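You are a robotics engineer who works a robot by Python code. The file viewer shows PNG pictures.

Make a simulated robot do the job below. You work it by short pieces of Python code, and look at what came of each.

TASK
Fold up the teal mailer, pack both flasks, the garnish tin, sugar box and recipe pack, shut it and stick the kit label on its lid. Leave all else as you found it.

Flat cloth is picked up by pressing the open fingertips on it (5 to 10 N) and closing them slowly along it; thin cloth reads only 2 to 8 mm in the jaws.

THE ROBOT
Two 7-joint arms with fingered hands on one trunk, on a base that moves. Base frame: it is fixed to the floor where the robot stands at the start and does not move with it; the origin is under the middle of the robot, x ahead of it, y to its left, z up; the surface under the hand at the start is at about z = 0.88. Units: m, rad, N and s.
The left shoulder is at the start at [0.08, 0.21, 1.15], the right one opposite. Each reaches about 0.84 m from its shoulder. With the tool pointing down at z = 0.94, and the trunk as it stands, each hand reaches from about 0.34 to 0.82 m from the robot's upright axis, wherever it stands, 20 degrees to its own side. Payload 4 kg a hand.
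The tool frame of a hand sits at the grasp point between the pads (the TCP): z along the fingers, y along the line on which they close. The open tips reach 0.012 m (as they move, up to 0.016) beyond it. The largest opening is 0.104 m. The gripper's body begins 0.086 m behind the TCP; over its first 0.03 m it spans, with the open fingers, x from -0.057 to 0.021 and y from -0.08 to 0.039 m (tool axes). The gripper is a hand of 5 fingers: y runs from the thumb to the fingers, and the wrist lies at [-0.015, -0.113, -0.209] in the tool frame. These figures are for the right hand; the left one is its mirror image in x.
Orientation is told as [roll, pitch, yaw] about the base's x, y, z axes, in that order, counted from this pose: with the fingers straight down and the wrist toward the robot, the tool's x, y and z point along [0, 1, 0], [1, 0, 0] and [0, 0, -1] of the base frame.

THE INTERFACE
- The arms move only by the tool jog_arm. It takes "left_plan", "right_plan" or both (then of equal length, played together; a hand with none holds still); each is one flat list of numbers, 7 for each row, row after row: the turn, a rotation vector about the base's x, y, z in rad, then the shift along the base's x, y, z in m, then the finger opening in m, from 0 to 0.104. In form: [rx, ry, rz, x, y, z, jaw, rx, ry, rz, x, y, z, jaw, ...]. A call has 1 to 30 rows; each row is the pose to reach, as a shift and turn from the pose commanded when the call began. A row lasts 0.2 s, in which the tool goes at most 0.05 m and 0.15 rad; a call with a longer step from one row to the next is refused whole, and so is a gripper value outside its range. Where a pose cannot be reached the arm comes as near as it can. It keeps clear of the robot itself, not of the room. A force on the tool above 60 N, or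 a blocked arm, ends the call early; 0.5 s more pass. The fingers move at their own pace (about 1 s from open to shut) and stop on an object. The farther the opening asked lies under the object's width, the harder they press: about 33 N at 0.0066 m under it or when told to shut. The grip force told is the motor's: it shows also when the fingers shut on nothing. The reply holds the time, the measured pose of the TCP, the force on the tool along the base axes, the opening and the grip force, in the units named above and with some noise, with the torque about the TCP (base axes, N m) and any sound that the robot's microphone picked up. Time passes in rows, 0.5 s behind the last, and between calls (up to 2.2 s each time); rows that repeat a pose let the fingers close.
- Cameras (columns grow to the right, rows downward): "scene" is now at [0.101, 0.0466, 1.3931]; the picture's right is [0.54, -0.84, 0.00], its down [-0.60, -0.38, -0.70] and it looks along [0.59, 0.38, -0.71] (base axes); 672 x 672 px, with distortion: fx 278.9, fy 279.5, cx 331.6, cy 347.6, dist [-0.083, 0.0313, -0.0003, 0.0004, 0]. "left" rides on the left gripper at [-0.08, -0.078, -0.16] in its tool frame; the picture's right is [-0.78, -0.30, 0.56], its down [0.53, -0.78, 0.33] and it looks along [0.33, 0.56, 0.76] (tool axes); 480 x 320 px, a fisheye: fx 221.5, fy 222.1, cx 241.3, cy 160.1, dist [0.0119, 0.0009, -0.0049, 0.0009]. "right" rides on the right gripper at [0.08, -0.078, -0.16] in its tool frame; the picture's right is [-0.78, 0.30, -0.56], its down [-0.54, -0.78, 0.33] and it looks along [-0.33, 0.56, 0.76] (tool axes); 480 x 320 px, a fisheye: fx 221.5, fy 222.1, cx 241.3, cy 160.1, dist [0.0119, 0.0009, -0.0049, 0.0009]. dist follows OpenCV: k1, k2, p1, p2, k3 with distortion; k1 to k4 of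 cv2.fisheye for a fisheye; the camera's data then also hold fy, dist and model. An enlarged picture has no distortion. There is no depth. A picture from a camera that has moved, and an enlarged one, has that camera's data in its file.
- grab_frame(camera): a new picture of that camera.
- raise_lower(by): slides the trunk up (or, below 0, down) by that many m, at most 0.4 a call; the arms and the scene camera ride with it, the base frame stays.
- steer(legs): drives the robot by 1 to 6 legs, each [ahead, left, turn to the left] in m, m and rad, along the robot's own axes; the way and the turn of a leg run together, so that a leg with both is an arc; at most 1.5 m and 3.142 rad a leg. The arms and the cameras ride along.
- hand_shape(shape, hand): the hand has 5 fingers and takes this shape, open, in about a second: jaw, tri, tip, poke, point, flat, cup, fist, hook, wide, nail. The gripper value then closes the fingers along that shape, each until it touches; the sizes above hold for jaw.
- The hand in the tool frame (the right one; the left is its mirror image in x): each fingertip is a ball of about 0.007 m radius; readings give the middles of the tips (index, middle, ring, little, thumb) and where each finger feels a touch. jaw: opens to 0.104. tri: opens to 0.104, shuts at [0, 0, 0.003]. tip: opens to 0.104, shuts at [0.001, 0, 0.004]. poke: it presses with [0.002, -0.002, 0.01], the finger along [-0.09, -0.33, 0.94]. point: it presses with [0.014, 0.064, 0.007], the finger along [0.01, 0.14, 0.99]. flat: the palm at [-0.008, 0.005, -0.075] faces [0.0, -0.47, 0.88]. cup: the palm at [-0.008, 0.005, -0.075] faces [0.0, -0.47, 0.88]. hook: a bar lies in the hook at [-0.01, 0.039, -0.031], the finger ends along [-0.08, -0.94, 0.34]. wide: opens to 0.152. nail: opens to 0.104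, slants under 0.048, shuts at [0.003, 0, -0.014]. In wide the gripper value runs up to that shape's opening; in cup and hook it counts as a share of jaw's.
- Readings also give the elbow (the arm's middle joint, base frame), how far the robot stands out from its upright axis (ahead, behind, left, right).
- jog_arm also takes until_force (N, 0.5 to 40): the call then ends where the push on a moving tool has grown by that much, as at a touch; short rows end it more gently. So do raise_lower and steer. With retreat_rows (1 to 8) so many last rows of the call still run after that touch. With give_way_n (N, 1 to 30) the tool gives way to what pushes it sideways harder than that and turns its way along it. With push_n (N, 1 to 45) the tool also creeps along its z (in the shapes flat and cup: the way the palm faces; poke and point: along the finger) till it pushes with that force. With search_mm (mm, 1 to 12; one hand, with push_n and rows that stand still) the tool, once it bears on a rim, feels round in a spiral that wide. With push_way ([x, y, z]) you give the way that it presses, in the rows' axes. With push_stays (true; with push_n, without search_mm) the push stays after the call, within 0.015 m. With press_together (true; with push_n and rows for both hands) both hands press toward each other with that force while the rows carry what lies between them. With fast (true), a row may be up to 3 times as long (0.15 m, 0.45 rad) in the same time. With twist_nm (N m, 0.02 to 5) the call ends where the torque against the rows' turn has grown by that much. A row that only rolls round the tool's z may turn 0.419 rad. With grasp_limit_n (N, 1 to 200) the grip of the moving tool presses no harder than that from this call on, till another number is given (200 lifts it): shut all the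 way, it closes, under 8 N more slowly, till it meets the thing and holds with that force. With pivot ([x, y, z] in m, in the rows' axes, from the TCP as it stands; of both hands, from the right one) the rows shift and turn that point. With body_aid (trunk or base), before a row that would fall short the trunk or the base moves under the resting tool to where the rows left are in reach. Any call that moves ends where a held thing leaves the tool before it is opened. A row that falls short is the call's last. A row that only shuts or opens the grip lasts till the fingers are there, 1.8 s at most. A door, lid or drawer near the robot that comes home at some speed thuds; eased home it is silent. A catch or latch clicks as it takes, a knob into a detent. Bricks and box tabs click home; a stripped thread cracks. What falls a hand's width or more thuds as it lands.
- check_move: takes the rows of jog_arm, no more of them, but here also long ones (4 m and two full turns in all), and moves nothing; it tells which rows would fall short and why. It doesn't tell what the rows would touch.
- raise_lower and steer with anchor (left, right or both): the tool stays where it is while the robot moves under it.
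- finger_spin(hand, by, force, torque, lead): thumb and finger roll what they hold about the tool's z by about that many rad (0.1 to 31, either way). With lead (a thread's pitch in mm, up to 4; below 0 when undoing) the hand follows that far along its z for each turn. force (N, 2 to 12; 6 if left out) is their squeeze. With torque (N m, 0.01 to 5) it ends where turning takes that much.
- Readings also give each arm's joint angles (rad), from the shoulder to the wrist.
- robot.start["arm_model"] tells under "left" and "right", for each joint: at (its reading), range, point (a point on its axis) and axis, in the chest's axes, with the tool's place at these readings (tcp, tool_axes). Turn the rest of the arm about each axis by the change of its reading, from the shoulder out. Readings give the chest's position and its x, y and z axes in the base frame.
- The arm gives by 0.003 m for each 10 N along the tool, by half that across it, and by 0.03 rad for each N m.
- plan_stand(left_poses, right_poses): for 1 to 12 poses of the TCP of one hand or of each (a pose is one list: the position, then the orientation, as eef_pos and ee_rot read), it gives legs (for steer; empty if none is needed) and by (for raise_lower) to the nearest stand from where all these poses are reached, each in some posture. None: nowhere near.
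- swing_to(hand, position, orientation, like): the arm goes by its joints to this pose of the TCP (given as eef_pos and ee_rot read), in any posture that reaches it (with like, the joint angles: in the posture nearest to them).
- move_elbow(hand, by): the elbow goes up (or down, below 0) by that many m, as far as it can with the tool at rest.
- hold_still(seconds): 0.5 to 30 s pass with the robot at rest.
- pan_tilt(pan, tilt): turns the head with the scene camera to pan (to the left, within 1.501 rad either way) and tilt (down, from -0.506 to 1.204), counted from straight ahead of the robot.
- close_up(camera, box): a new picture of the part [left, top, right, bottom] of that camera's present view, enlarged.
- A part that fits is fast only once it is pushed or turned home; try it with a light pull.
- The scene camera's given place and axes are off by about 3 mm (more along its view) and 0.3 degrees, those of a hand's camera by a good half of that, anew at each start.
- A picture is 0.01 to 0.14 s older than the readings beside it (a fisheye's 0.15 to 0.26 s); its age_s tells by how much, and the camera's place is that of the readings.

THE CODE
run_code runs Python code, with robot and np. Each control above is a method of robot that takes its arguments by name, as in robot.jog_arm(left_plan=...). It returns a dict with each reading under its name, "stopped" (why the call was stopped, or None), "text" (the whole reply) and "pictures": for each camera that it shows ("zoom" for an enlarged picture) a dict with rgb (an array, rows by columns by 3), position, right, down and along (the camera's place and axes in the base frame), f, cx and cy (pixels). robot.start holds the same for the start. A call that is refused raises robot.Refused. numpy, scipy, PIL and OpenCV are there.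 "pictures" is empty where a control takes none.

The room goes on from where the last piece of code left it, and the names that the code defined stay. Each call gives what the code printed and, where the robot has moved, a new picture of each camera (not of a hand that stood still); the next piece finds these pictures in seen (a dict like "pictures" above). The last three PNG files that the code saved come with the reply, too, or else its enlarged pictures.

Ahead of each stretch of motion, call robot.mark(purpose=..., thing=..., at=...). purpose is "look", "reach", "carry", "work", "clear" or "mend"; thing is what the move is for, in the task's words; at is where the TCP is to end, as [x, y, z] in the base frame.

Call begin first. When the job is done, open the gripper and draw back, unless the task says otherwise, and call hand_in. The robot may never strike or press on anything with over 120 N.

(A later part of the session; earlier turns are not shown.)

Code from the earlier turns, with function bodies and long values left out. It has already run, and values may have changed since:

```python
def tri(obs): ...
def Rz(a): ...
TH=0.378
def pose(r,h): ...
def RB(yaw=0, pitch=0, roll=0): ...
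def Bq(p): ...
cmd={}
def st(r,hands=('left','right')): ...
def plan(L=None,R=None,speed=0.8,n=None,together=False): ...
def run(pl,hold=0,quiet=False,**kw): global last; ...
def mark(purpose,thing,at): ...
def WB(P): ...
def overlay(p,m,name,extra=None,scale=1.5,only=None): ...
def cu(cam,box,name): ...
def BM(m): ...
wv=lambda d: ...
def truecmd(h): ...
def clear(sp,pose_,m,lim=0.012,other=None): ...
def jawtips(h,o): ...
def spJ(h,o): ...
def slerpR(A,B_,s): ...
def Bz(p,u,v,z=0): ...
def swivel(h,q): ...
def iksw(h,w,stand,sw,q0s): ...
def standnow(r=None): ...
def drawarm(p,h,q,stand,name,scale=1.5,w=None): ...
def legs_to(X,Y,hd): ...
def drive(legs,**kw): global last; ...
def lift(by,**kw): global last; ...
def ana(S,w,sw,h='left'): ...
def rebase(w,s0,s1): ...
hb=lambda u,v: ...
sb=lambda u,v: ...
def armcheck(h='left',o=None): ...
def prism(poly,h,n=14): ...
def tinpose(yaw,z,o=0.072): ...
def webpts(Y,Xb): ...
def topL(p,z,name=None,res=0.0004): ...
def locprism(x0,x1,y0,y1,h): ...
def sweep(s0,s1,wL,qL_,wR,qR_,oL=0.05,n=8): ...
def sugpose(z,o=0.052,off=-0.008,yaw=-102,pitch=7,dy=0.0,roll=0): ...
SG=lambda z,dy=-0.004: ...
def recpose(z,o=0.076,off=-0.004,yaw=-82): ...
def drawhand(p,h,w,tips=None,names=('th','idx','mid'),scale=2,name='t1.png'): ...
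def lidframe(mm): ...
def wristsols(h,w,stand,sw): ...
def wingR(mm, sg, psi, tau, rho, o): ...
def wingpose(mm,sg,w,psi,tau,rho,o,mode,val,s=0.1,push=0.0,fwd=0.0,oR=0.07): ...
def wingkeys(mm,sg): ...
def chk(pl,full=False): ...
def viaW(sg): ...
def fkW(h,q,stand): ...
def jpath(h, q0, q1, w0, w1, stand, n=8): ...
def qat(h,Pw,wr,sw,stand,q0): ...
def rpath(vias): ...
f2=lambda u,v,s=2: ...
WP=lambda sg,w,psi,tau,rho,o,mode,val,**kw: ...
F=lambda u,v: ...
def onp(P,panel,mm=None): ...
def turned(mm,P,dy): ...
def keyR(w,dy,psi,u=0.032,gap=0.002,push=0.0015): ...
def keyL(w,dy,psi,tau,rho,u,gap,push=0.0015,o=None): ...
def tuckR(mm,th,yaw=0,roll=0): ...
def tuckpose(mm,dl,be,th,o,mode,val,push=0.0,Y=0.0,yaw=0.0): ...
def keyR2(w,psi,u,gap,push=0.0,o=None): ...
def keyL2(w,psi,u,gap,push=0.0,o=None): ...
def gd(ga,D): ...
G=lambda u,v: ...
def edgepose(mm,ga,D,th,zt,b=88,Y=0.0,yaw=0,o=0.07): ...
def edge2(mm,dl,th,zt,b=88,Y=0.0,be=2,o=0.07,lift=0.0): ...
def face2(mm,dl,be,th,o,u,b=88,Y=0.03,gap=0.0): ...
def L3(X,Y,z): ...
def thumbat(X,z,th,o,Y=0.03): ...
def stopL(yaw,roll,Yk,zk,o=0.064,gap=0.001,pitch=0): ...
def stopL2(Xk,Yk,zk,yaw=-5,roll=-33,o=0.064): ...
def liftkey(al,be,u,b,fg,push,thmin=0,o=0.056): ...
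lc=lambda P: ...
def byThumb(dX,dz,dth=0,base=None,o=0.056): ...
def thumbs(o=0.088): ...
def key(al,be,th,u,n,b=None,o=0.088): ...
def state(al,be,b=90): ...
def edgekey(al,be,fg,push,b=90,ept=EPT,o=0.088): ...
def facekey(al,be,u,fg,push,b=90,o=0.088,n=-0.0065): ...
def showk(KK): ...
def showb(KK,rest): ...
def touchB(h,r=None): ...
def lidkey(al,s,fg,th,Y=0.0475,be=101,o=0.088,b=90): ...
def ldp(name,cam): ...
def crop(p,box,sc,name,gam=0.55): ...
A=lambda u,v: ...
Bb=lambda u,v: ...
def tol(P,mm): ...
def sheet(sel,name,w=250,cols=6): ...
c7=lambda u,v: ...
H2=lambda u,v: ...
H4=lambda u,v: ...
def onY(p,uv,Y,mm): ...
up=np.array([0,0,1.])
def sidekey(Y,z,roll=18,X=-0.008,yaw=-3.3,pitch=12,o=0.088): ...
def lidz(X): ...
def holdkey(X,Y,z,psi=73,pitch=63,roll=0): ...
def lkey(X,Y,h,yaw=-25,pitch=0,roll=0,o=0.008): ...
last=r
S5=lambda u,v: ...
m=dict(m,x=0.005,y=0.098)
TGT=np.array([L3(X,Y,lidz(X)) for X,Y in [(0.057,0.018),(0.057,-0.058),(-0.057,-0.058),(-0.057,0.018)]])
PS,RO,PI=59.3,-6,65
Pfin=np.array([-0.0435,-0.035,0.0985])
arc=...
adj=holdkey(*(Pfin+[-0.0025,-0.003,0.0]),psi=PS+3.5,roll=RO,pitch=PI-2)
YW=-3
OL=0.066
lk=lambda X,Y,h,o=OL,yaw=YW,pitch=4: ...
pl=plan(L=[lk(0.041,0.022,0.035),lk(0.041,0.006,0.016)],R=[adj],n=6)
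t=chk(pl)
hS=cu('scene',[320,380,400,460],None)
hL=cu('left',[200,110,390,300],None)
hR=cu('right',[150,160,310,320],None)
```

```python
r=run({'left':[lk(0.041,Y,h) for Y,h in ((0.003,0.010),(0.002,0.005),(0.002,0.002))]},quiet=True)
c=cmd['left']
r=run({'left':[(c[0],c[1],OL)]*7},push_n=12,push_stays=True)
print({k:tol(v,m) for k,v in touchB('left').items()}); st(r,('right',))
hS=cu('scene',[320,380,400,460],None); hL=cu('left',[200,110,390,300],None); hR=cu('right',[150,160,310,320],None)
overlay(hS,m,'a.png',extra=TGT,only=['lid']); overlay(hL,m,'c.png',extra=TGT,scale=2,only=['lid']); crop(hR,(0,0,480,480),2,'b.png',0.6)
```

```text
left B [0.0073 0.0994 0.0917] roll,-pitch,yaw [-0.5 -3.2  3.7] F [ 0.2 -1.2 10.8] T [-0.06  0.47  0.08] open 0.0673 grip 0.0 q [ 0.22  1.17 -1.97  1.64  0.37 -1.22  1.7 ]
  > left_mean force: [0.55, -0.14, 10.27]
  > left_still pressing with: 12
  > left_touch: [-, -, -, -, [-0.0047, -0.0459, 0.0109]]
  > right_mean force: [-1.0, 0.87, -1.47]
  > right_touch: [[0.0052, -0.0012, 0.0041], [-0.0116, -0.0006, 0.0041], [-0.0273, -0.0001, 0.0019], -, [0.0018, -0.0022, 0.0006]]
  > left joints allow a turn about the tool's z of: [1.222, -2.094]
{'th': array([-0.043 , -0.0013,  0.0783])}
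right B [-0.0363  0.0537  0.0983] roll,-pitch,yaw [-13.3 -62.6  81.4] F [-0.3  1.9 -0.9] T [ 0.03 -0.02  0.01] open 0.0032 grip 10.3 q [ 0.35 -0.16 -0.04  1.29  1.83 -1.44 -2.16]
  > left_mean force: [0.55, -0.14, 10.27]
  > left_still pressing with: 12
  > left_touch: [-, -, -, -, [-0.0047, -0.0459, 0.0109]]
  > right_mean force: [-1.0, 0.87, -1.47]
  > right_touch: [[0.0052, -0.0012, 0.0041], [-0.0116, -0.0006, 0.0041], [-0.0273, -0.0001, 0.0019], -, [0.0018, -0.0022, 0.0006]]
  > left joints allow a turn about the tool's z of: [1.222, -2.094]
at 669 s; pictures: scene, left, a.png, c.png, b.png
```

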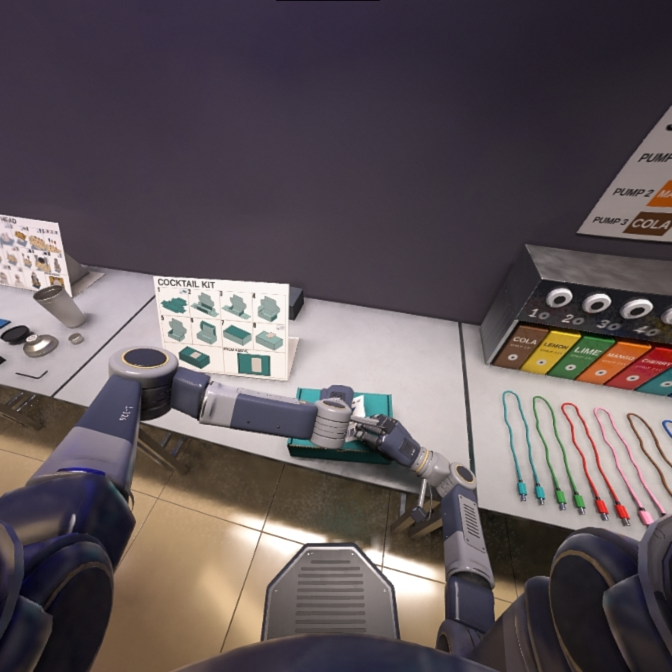

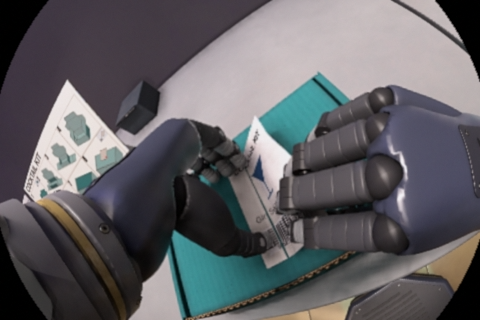

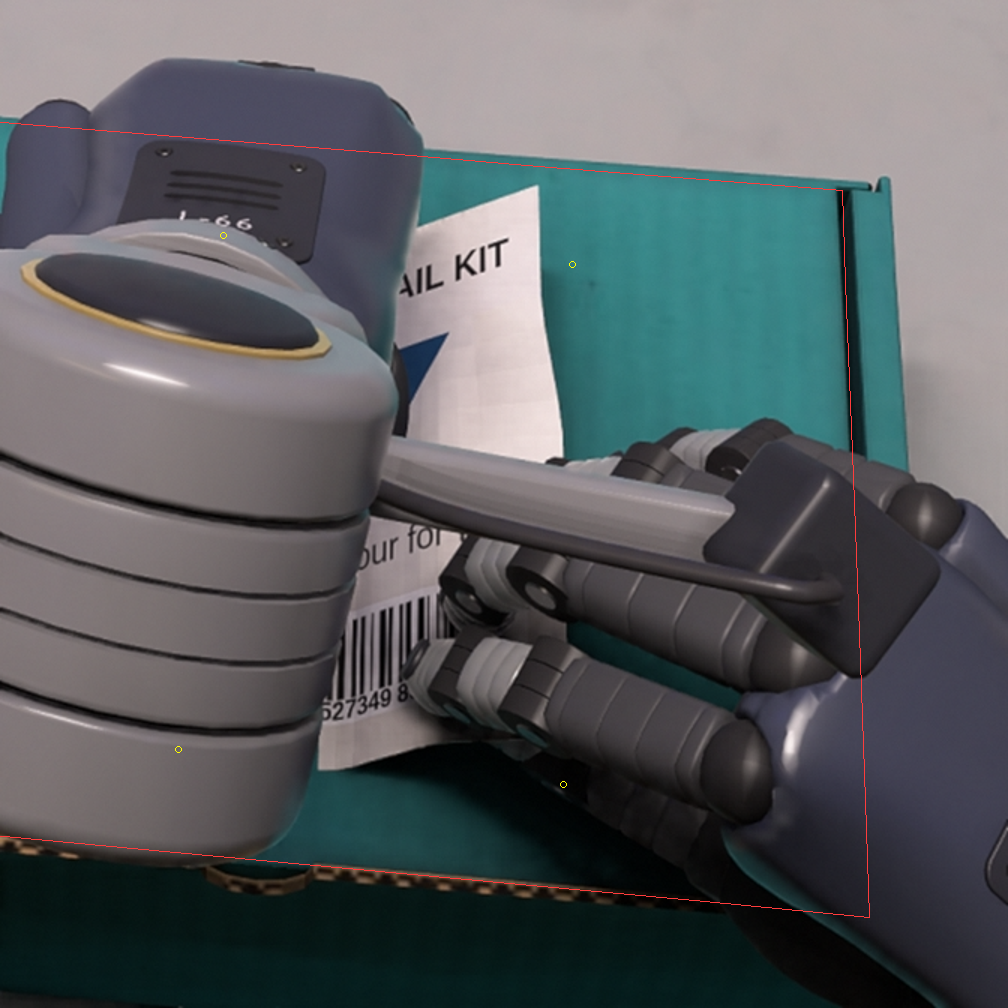

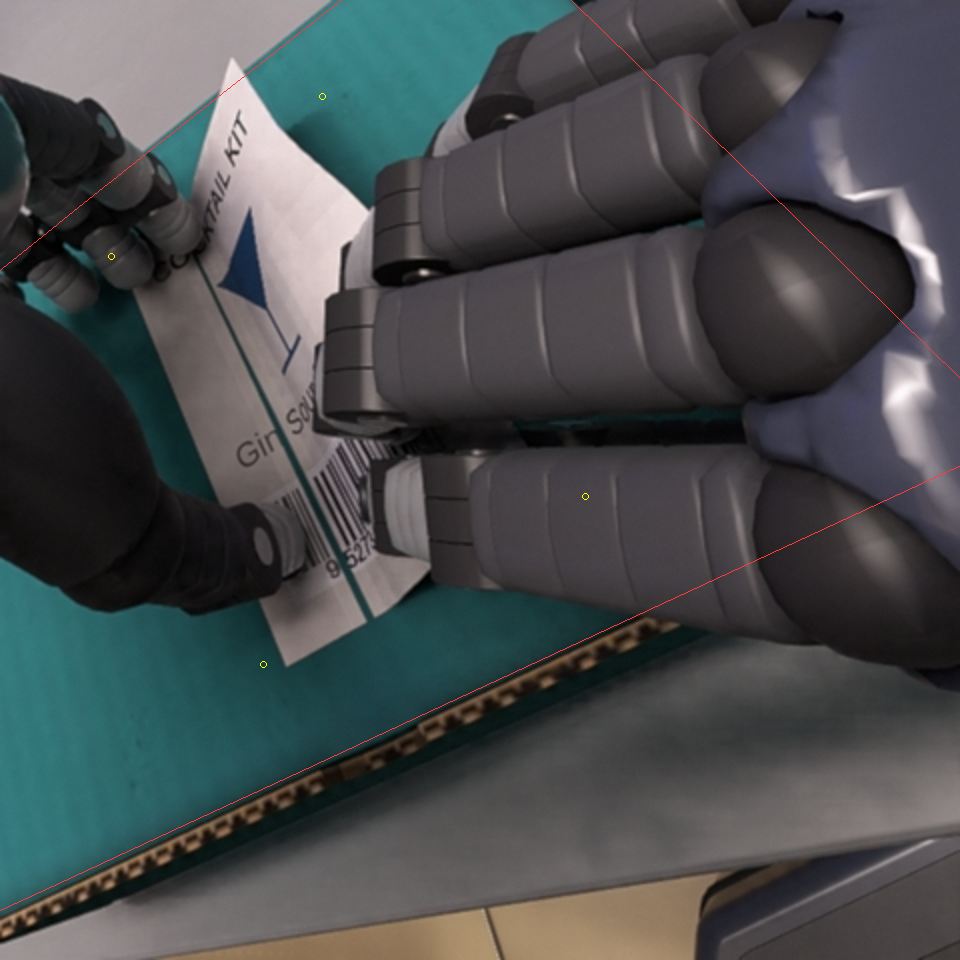

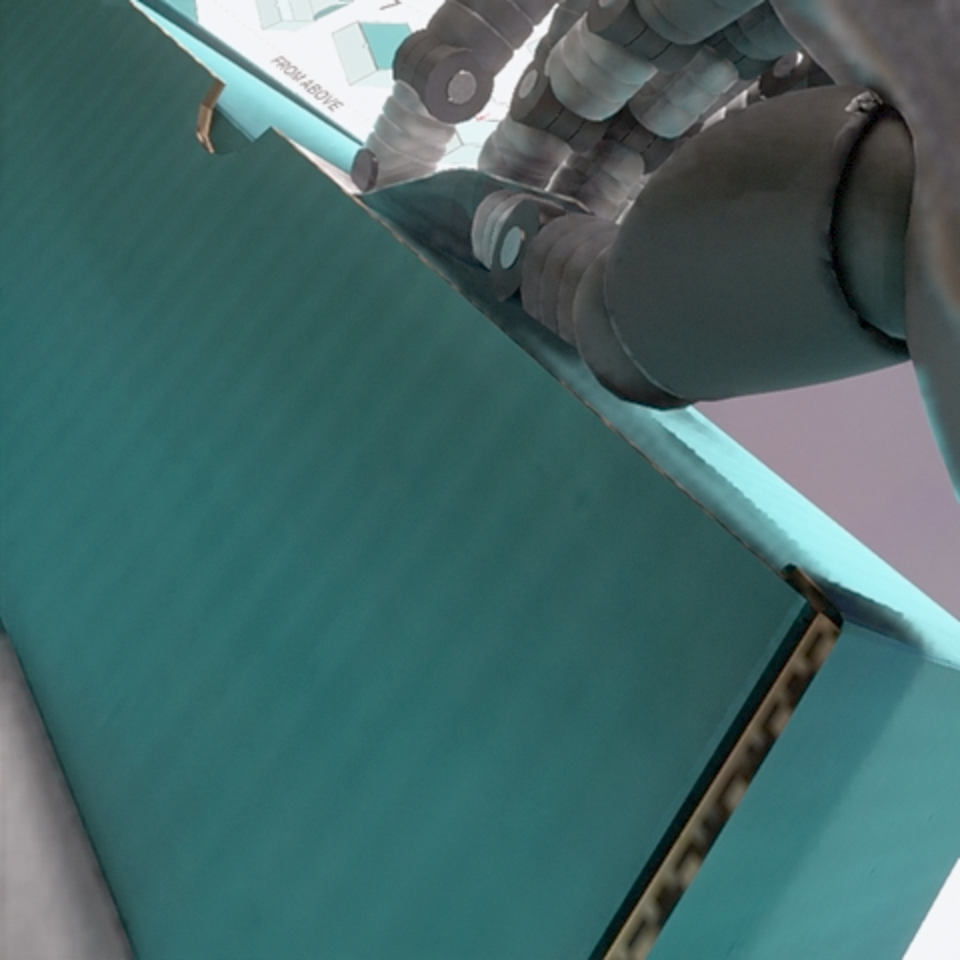

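```python
c=cmd['right']; R=c[1]; T0=c[0]+R@jawtips('right',0.0)[4]; eyB=wv(BM(m)[:3,1]); exB=wv(BM(m)[:3,0])
op=[(T0-up*0.001-R@jawtips('right',o)[4],R,o) for o in (0.009,0.016,0.016)]
mark('clear','kit label',op[-1][0]-eyB*0.1+up*0.04)
r=run({'right':op},quiet=True); print(r['stopped'],r['right_opening'],r.get('right_touch'),r['left_contact_force'],r.get('left_still pressing with'))
c=cmd['right']
if not r['stopped']:
    r=run({'right':[(c[0]-eyB*d-exB*d*0.15+up*d*0.08,R,0.016) for d in np.arange(1,10)*0.004]},until_force=6); st(r,('left',))
hS=cu('scene',[320,380,400,460],None); hL=cu('left',[200,110,390,300],None); hR=cu('right',[150,160,310,320],None)
overlay(hS,m,'a.png',extra=TGT,only=['lid']); overlay(hL,m,'c.png',extra=TGT,scale=2,only=['lid']); crop(hR,(0,0,480,480),2,'b.png',0.6)
```

```text
None 0.0167 [None, None, None, None, [0.003, -0.0182, -0.0174]] [0.3, -0.8, 12.3] 12
right B [-0.0364  0.0531  0.1041] roll,-pitch,yaw [-13.1 -62.7  81.1] F [-0.2  0.6  0. ] T [ 0.01 -0.05  0.  ] open 0.018 grip 0.0 q [ 0.35 -0.16 -0.03  1.31  1.82 -1.44 -2.13]
  > left_still pressing with: 12
  > left_touch: [-, -, -, -, [-0.0044, -0.0457, 0.0106]]
  > right joints allow a turn about the tool's z of: [1.396, -1.396]
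  > stopped in row 4 (right hand): the force on the tool changed by as much as was asked; the commanded pose now lies on the row's line, as far along as the tool got
STOPPED stopped in row 4 (right hand): the force on the tool changed by as much as was asked; the commanded pose now lies on the row's line, as far along as the tool got
left B [0.0068 0.0974 0.0903] roll,-pitch,yaw [-0.3 -3.2  3.8] F [ 0.1 -2.3 11.8] T [-0.08  0.57  0.07] open 0.0645 grip 0.0 q [ 0.22  1.17 -1.97  1.64  0.37 -1.23  1.7 ]
  > left_still pressing with: 12
  > left_touch: [-, -, -, -, [-0.0044, -0.0457, 0.0106]]
  > right joints allow a turn about the tool's z of: [1.396, -1.396]
  > stopped in row 4 (right hand): the force on the tool changed by as much as was asked; the commanded pose now lies on the row's line, as far along as the tool got
STOPPED stopped in row 4 (right hand): the force on the tool changed by as much as was asked; the commanded pose now lies on the row's line, as far along as the tool got
at 672 s; pictures: scene, right, a.png, c.png, b.png
```

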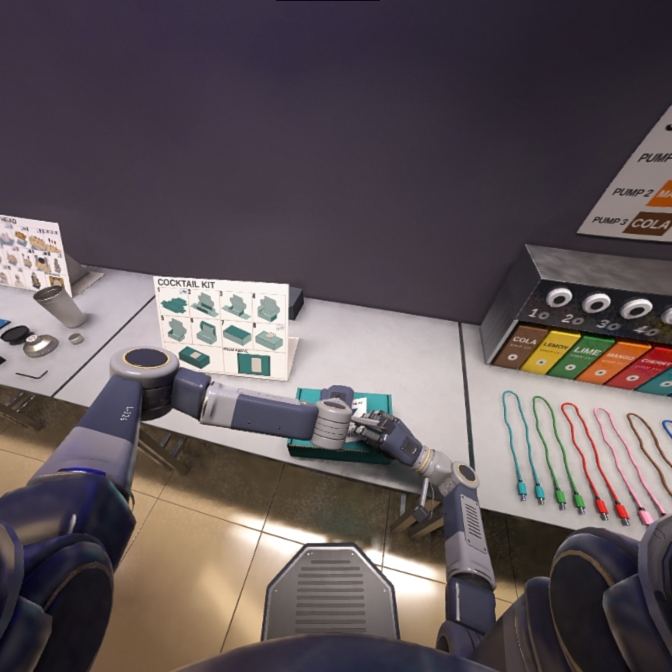

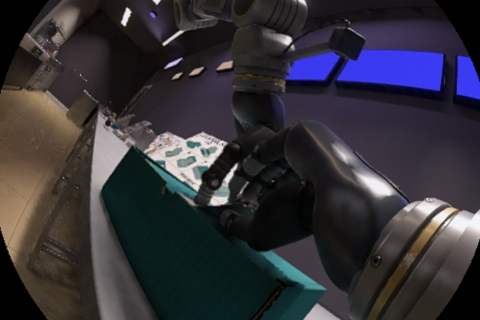

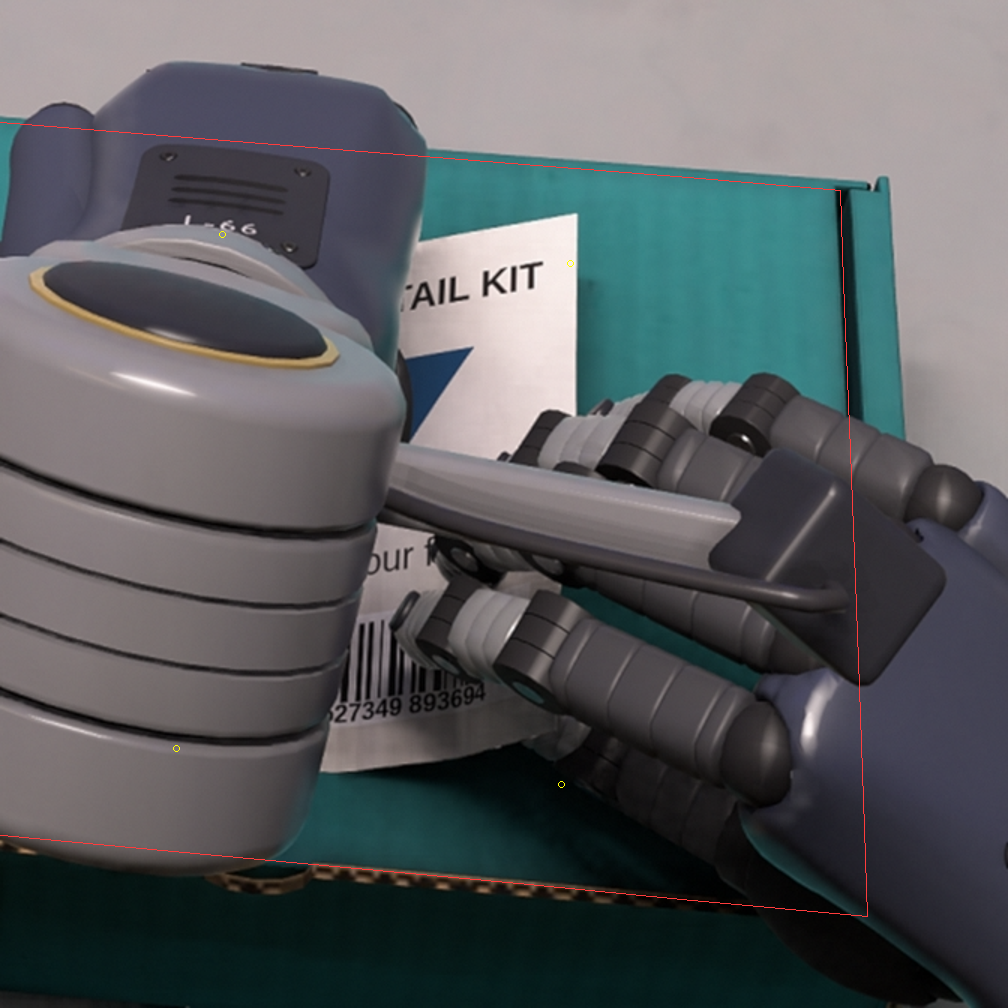

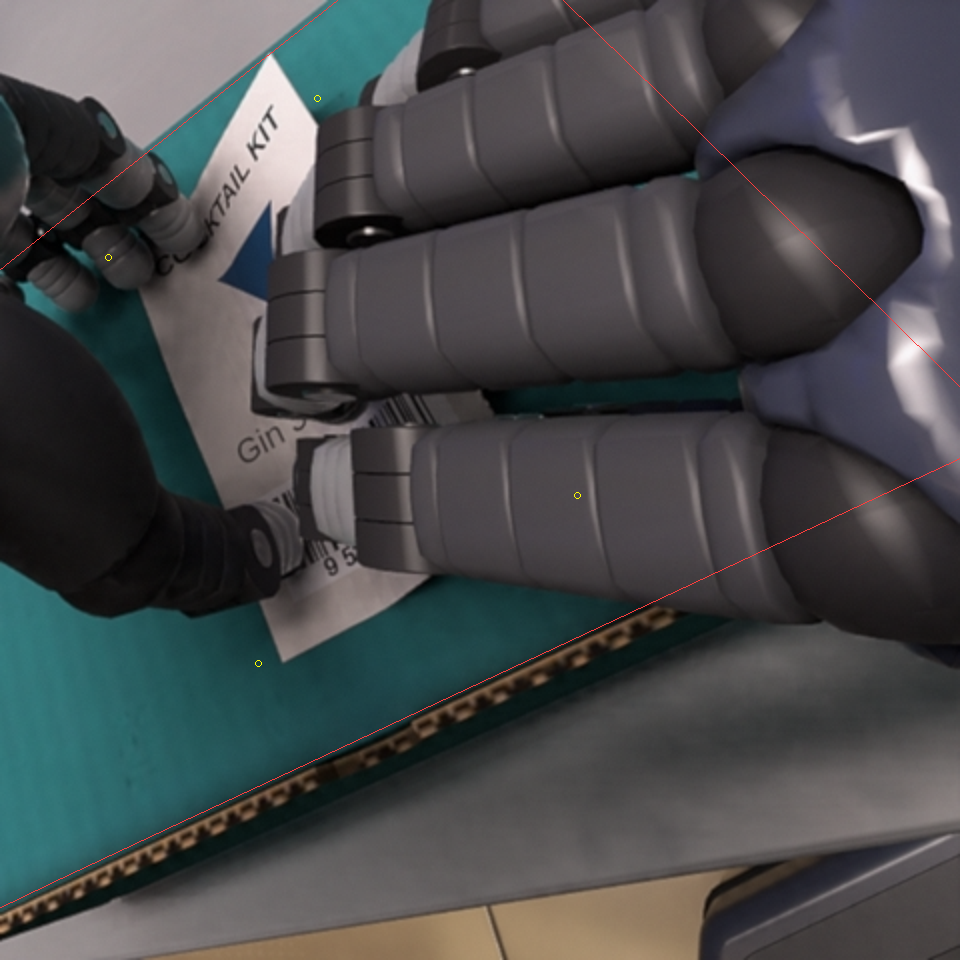

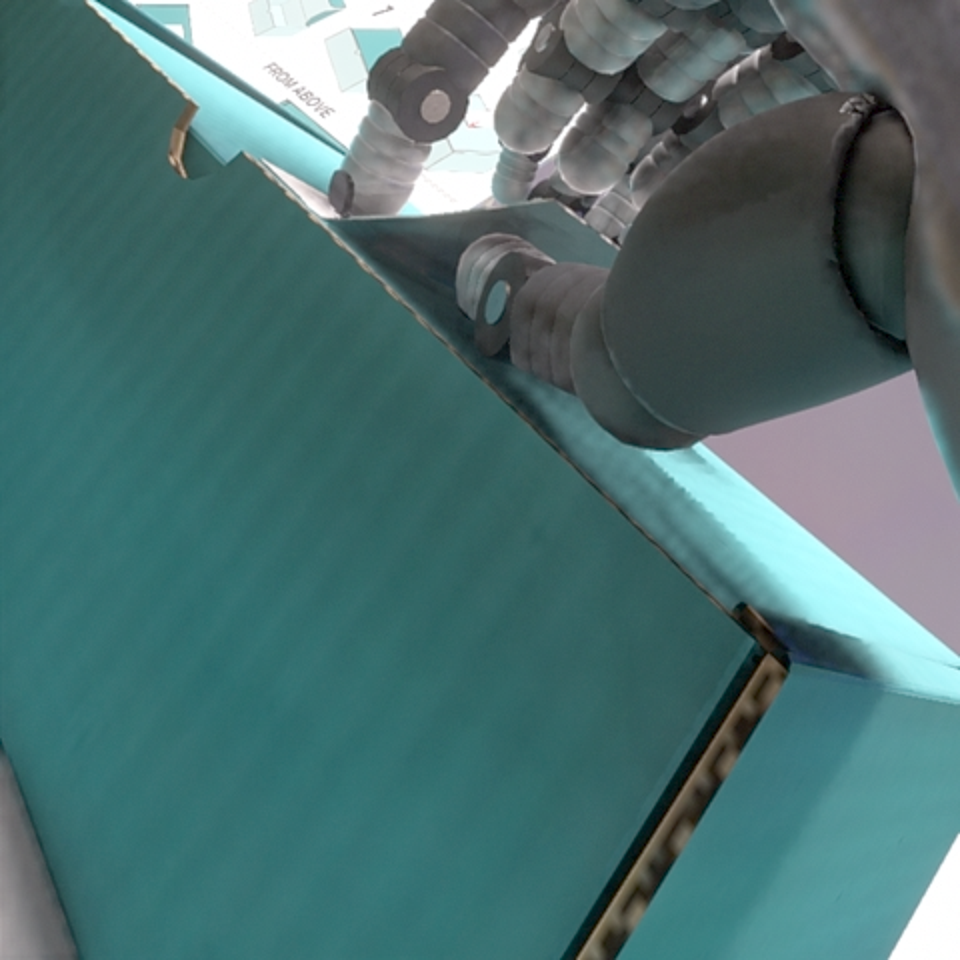

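```python
truecmd('right'); c=cmd['right']
r=run({'right':[(c[0]-eyB*d-exB*d*0.25+up*d*0.08,R,0.016) for d in np.arange(1,9)*0.004]},until_force=6); st(r,('left',))
hS=cu('scene',[320,380,400,460],None); hL=cu('left',[200,110,390,300],None); hR=cu('right',[150,160,310,320],None)
overlay(hS,m,'a.png',extra=TGT,only=['lid']); overlay(hL,m,'c.png',extra=TGT,scale=2,only=['lid']); crop(hR,(0,0,480,480),2,'b.png',0.6)
```

```text
right commanded [-0.0344  0.0526  0.105 ] was [-0.0364  0.0531  0.1041]
right B [-0.0383  0.0209  0.1072] roll,-pitch,yaw [-13.5 -62.2  81.4] F [ 0.  -0.8  0. ] T [-0.01 -0.03  0.02] open 0.018 grip 0.1 q [ 0.39 -0.16  0.06  1.33  1.78 -1.55 -2.09]
  > left_still pressing with: 12
  > left_touch: [-, -, -, -, [-0.0039, -0.046, 0.0109]]
  > right joints allow a turn about the tool's z of: [1.571, -1.396]
left B [0.0067 0.0973 0.0902] roll,-pitch,yaw [-0.2 -3.3  3.8] F [ 0.7 -1.8 11.5] T [-0.11  0.48  0.07] open 0.0638 grip 0.1 q [ 0.21  1.17 -1.97  1.64  0.37 -1.23  1.7 ]
  > left_still pressing with: 12
  > left_touch: [-, -, -, -, [-0.0039, -0.046, 0.0109]]
  > right joints allow a turn about the tool's z of: [1.571, -1.396]
at 675 s; pictures: scene, right, a.png, c.png, b.png
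```

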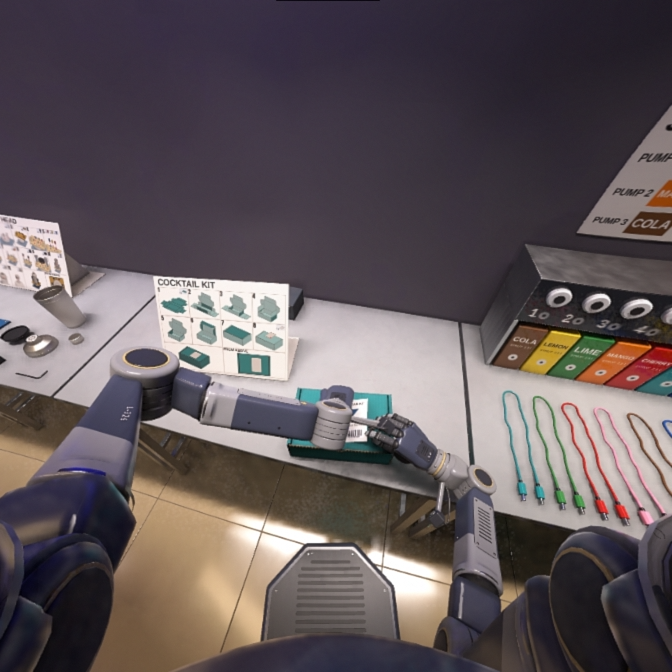

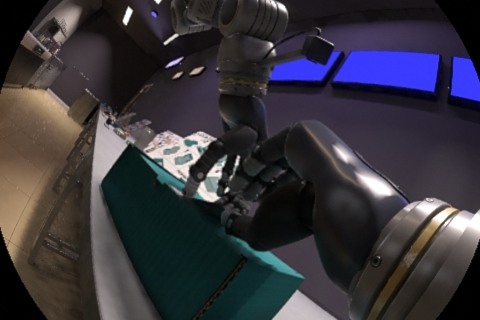

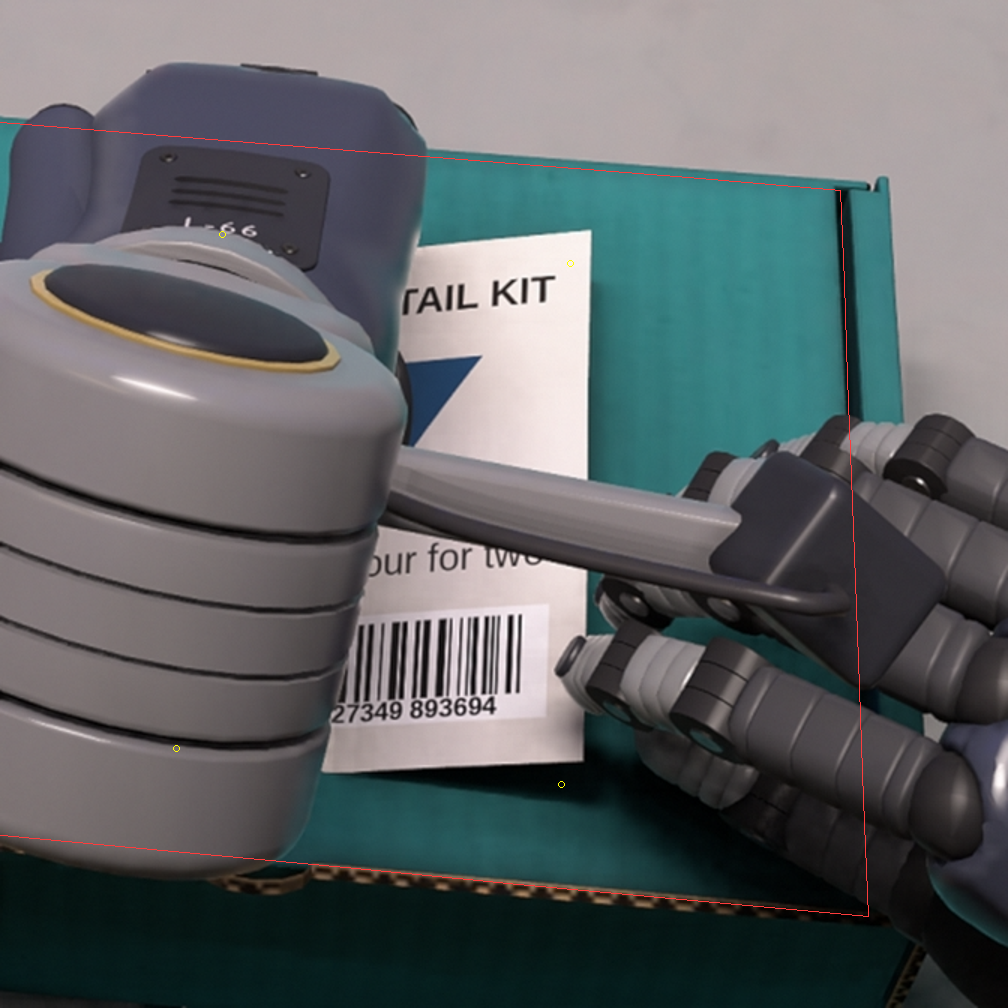

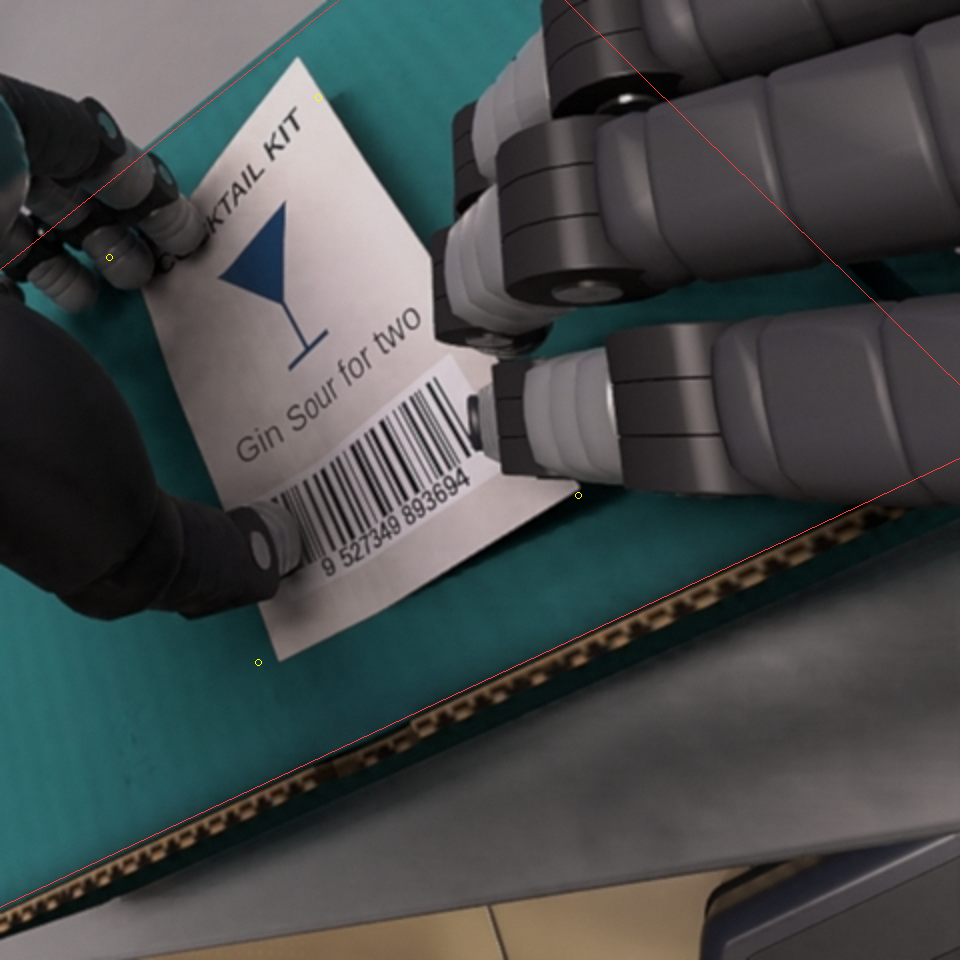

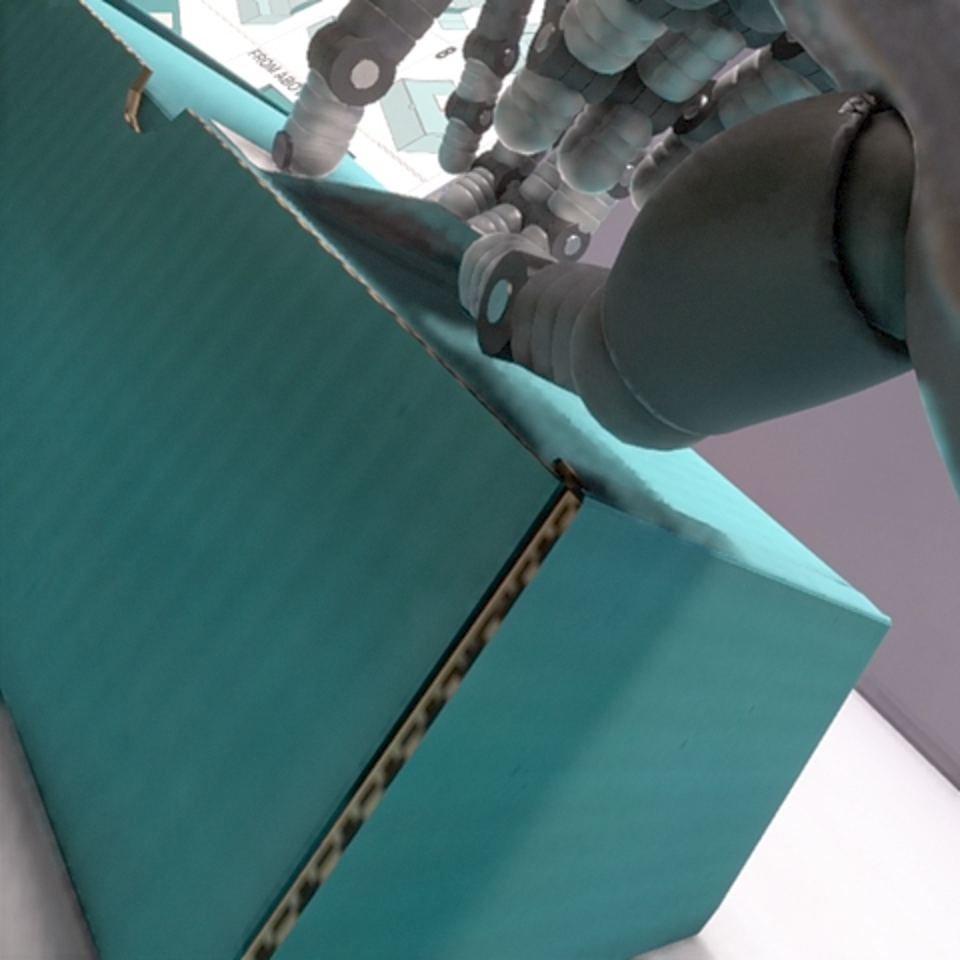

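```python
c=cmd['right']
Rb=RB(m['yaw']+72,46,0); RbB=Rz(-TH)@Rb
brace=(WB(L3(-0.01,-0.1445,0.062)-RbB@jawtips('right',0.016)[1]),Rb,0.016)
wb=[(c[0]-eyB*0.05+up*0.008,slerpR(c[1],Rb,0.35),0.016),(brace[0]-eyB*0.018+up*0.028,slerpR(c[1],Rb,0.9),0.016),brace]
pl=plan(R=wb,n=9)
for b in pl['right']: print(tol(Bq(b[0]),m),clear(spJ('right',b[2]),b[:2],m,lim=0.02,other=(spJ('left',0.066),cmd['left'])))
print(chk(pl)); T=Bq(brace[0]+jawtips('right',0.016)@Rb.T); print([tol(t,m) for t in T])
wend=lk(0.043,-0.052,0,pitch=2.3); print(clear(spJ('left',0.066),wend[:2],m,other=(spJ('right',0.016),brace[:2])))
print(tol(Bq(cmd['left'][0]),m),tol(Bq(lk(0.043,0.0,0,pitch=2.3)[0]),m),last['left_fingertips'])
p,R=pose(last,'left'); print([tol(t,m) for t in Bq(p+np.array(last['left_fingertips'])@R.T)])
```

```text
[-0.0539 -0.0825  0.1111] f:th 17 eFR:th 20 sR:th 16 iR:th 15 lid:thT 10
[-0.0549 -0.1006  0.1146] eFR:th 19 sR:th 15 iR:th 14 lid:thT 14 wR:thT 19
[-0.0533 -0.1187  0.1156] eFR:thT 16 sR:thT 11 iR:thT 12 lid:thT 16 wR:thT 19
[-0.047  -0.1359  0.113 ] eFR:thT 19 sR:thT 13 iR:thT 19
[-0.0361 -0.1548  0.1035] 
[-0.0268 -0.1687  0.0904] 
[-0.0244 -0.1708  0.0771] sR:idxT 19
[-0.0239 -0.1617  0.0625] eFR:idxT 12 sR:idxT 10 iR:idxT 18
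[-0.0246 -0.1537  0.054 ] eFR:idxT 4 eBR:midT 14 sR:idxT 2 iR:idxT 10 lid:idx 19 wR:idx 16
every row is in reach
[array([-0.0262, -0.1394,  0.0621]), array([-0.01  , -0.1445,  0.062 ]), array([ 0.0047, -0.1516,  0.0655]), array([ 0.0163, -0.1643,  0.0755]), array([-0.0274, -0.1624,  0.0405])]
lid:midT -2
[0.0025 0.0011 0.0917] [ 0.0028 -0.0004  0.0905] [[-0.0066, 0.0401, 0.004], [0.0108, 0.0402, 0.0041], [0.0283, 0.0401, 0.0006], [0.0428, 0.0426, -0.0124], [-0.0004, -0.0407, 0.0038]]
[array([ 0.0415, -0.0095,  0.0886]), array([0.0424, 0.0079, 0.0884]), array([0.043 , 0.0254, 0.0918]), array([0.0455, 0.0398, 0.1049]), array([-0.0388,  0.0007,  0.084 ])]
at 675 s; pictures: scene
```

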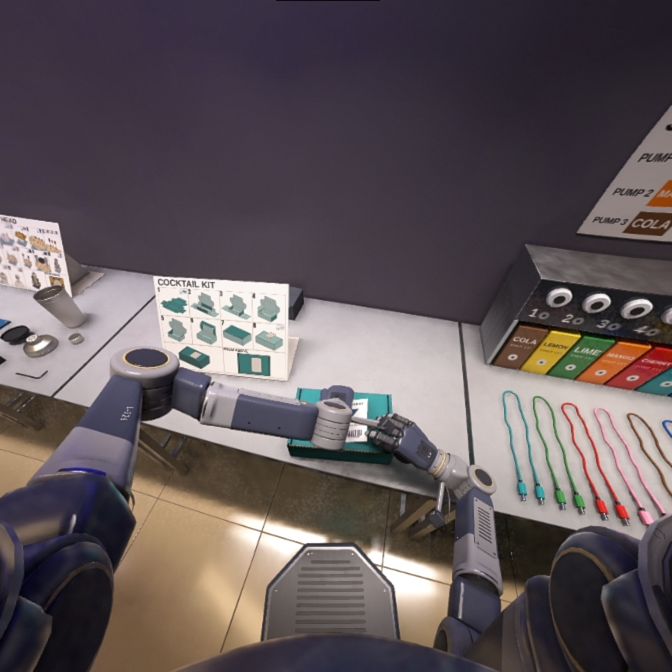

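```python
import inspect
p1=cu('scene',[320,380,400,460],'a.png'); overlay(p1,m,'a.png',extra=TGT,only=['lid'])
p2=cu('left',[200,110,390,300],'b.png'); overlay(p2,m,'b.png',extra=TGT,only=['lid'])
p3=cu('right',[150,160,310,320],'c.png'); overlay(p3,m,'c.png',extra=TGT,only=['lid'])
st(last)
```

```text
left B [0.0067 0.0973 0.0902] roll,-pitch,yaw [-0.2 -3.3  3.8] F [ 0.7 -1.8 11.5] T [-0.11  0.48  0.07] open 0.0638 grip 0.1 q [ 0.21  1.17 -1.97  1.64  0.37 -1.23  1.7 ]
right B [-0.0383  0.0209  0.1072] roll,-pitch,yaw [-13.5 -62.2  81.4] F [ 0.  -0.8  0. ] T [-0.01 -0.03  0.02] open 0.018 grip 0.1 q [ 0.39 -0.16  0.06  1.33  1.78 -1.55 -2.09]
  > left_still pressing with: 12
  > left_touch: [-, -, -, -, [-0.0039, -0.046, 0.0109]]
  > right joints allow a turn about the tool's z of: [1.571, -1.396]
at 675 s; pictures: a.png, b.png, c.png
```

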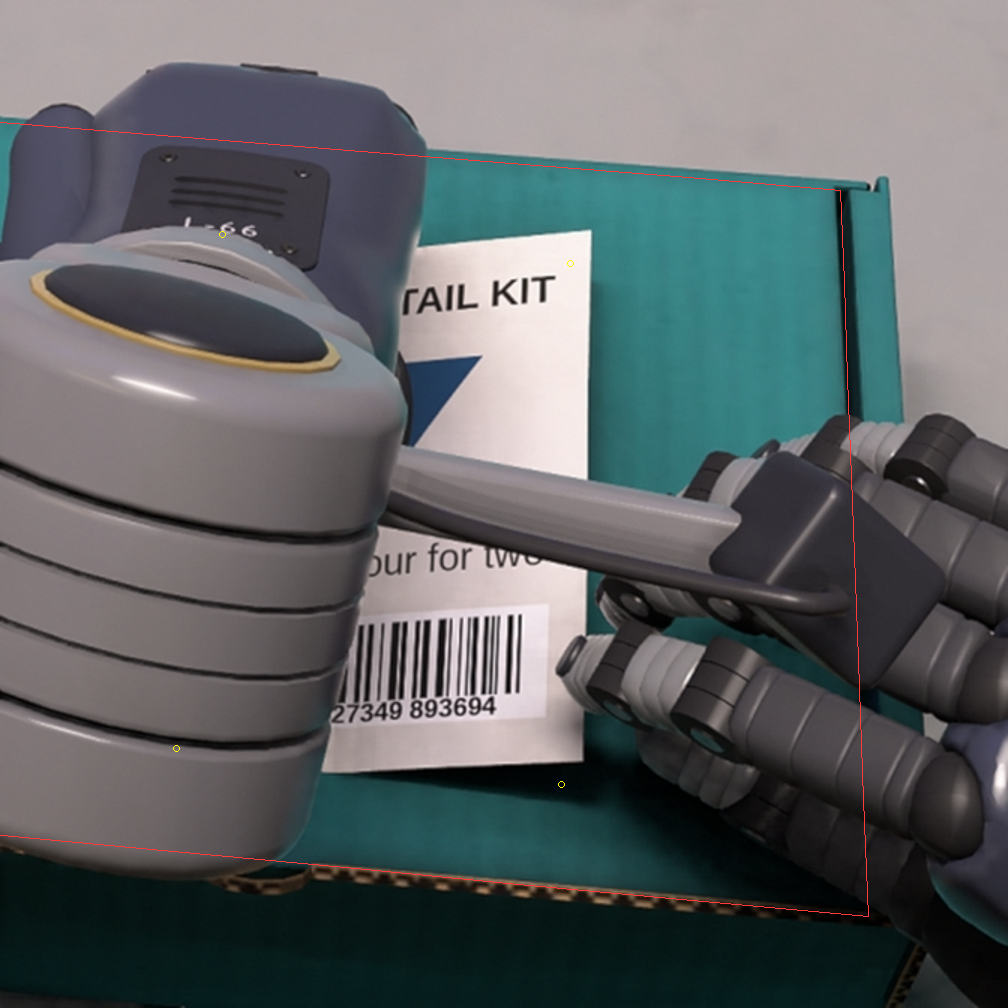

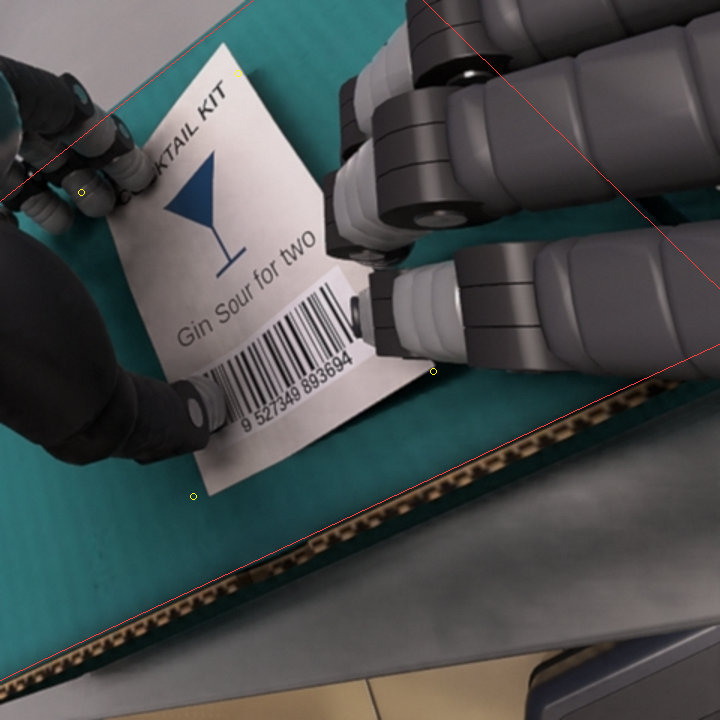

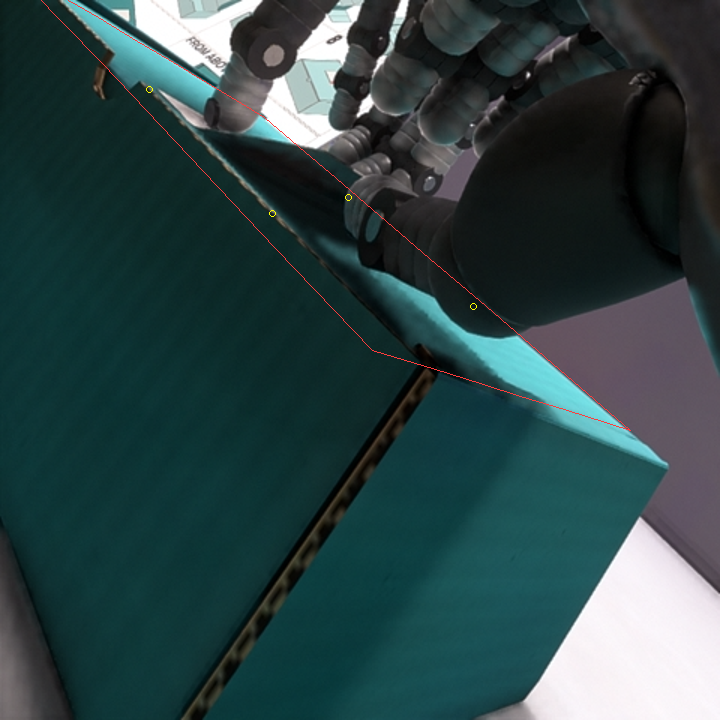

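```python
pl=plan(R=wb,n=9); print(chk(pl))
mark('reach','teal mailer',brace[0])
r=run(pl,hold=1)
```

```text
every row is in reach
right B [-0.0016 -0.0571  0.0529] roll,-pitch,yaw [ -0.1 -45.8  78.7] F [-0.2 -0.6 -0.1] T [-0.02 -0.    0.  ] open 0.0182 grip 0.0 q [ 0.47  0.14  0.22  1.1   1.33 -1.78 -1.94]
  > left_still pressing with: 12
  > left_touch: [-, -, -, -, [-0.0033, -0.0459, 0.0102]]
  > right joints allow a turn about the tool's z of: [4.363, -1.396]
at 677 s; pictures: scene, right
```

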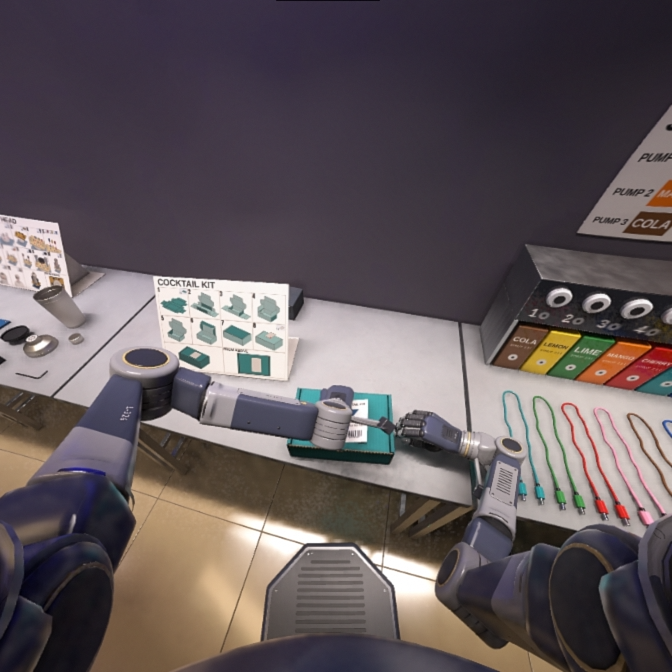

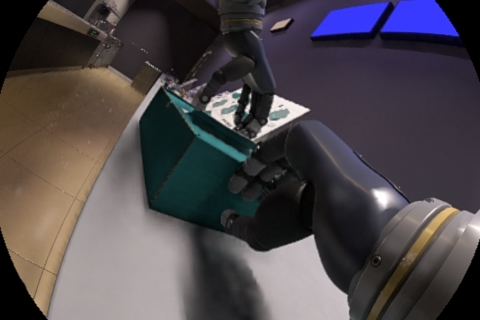

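```python
p1=cu('scene',[320,380,400,460],'a.png'); overlay(p1,m,'a.png',extra=TGT,only=['lid'])
p2=cu('left',[200,110,390,300],'b.png'); overlay(p2,m,'b.png',extra=TGT,only=['lid'])
p3=cu('scene',[160,270,295,390],'c.png')
truecmd('left')
print(Bq(cmd['left'][0]), Bq(lk(0.042,0.0,0,pitch=3.3)[0]))
for h in ['left']:
    p,R=pose(last,h); T=np.array(last[h+'_fingertips'])
    for t in T: print(tol(Bq(p+R@t),m), round(lidz(tol(Bq(p+R@t),m)[0]),4))
```

```text
left commanded [0.0061 0.1008 0.0865] was [0.0073 0.0994 0.0917]
[0.0061 0.1008 0.0865] [0.0068 0.0978 0.0897]
[ 0.0418 -0.0094  0.0889] 0.0803
[0.0428 0.0079 0.0888] 0.0804
[0.0434 0.0254 0.0922] 0.0804
[0.0459 0.0398 0.1053] 0.0805
[-0.0385  0.001   0.0843] 0.0765
at 678 s; pictures: scene, a.png, b.png, c.png
```

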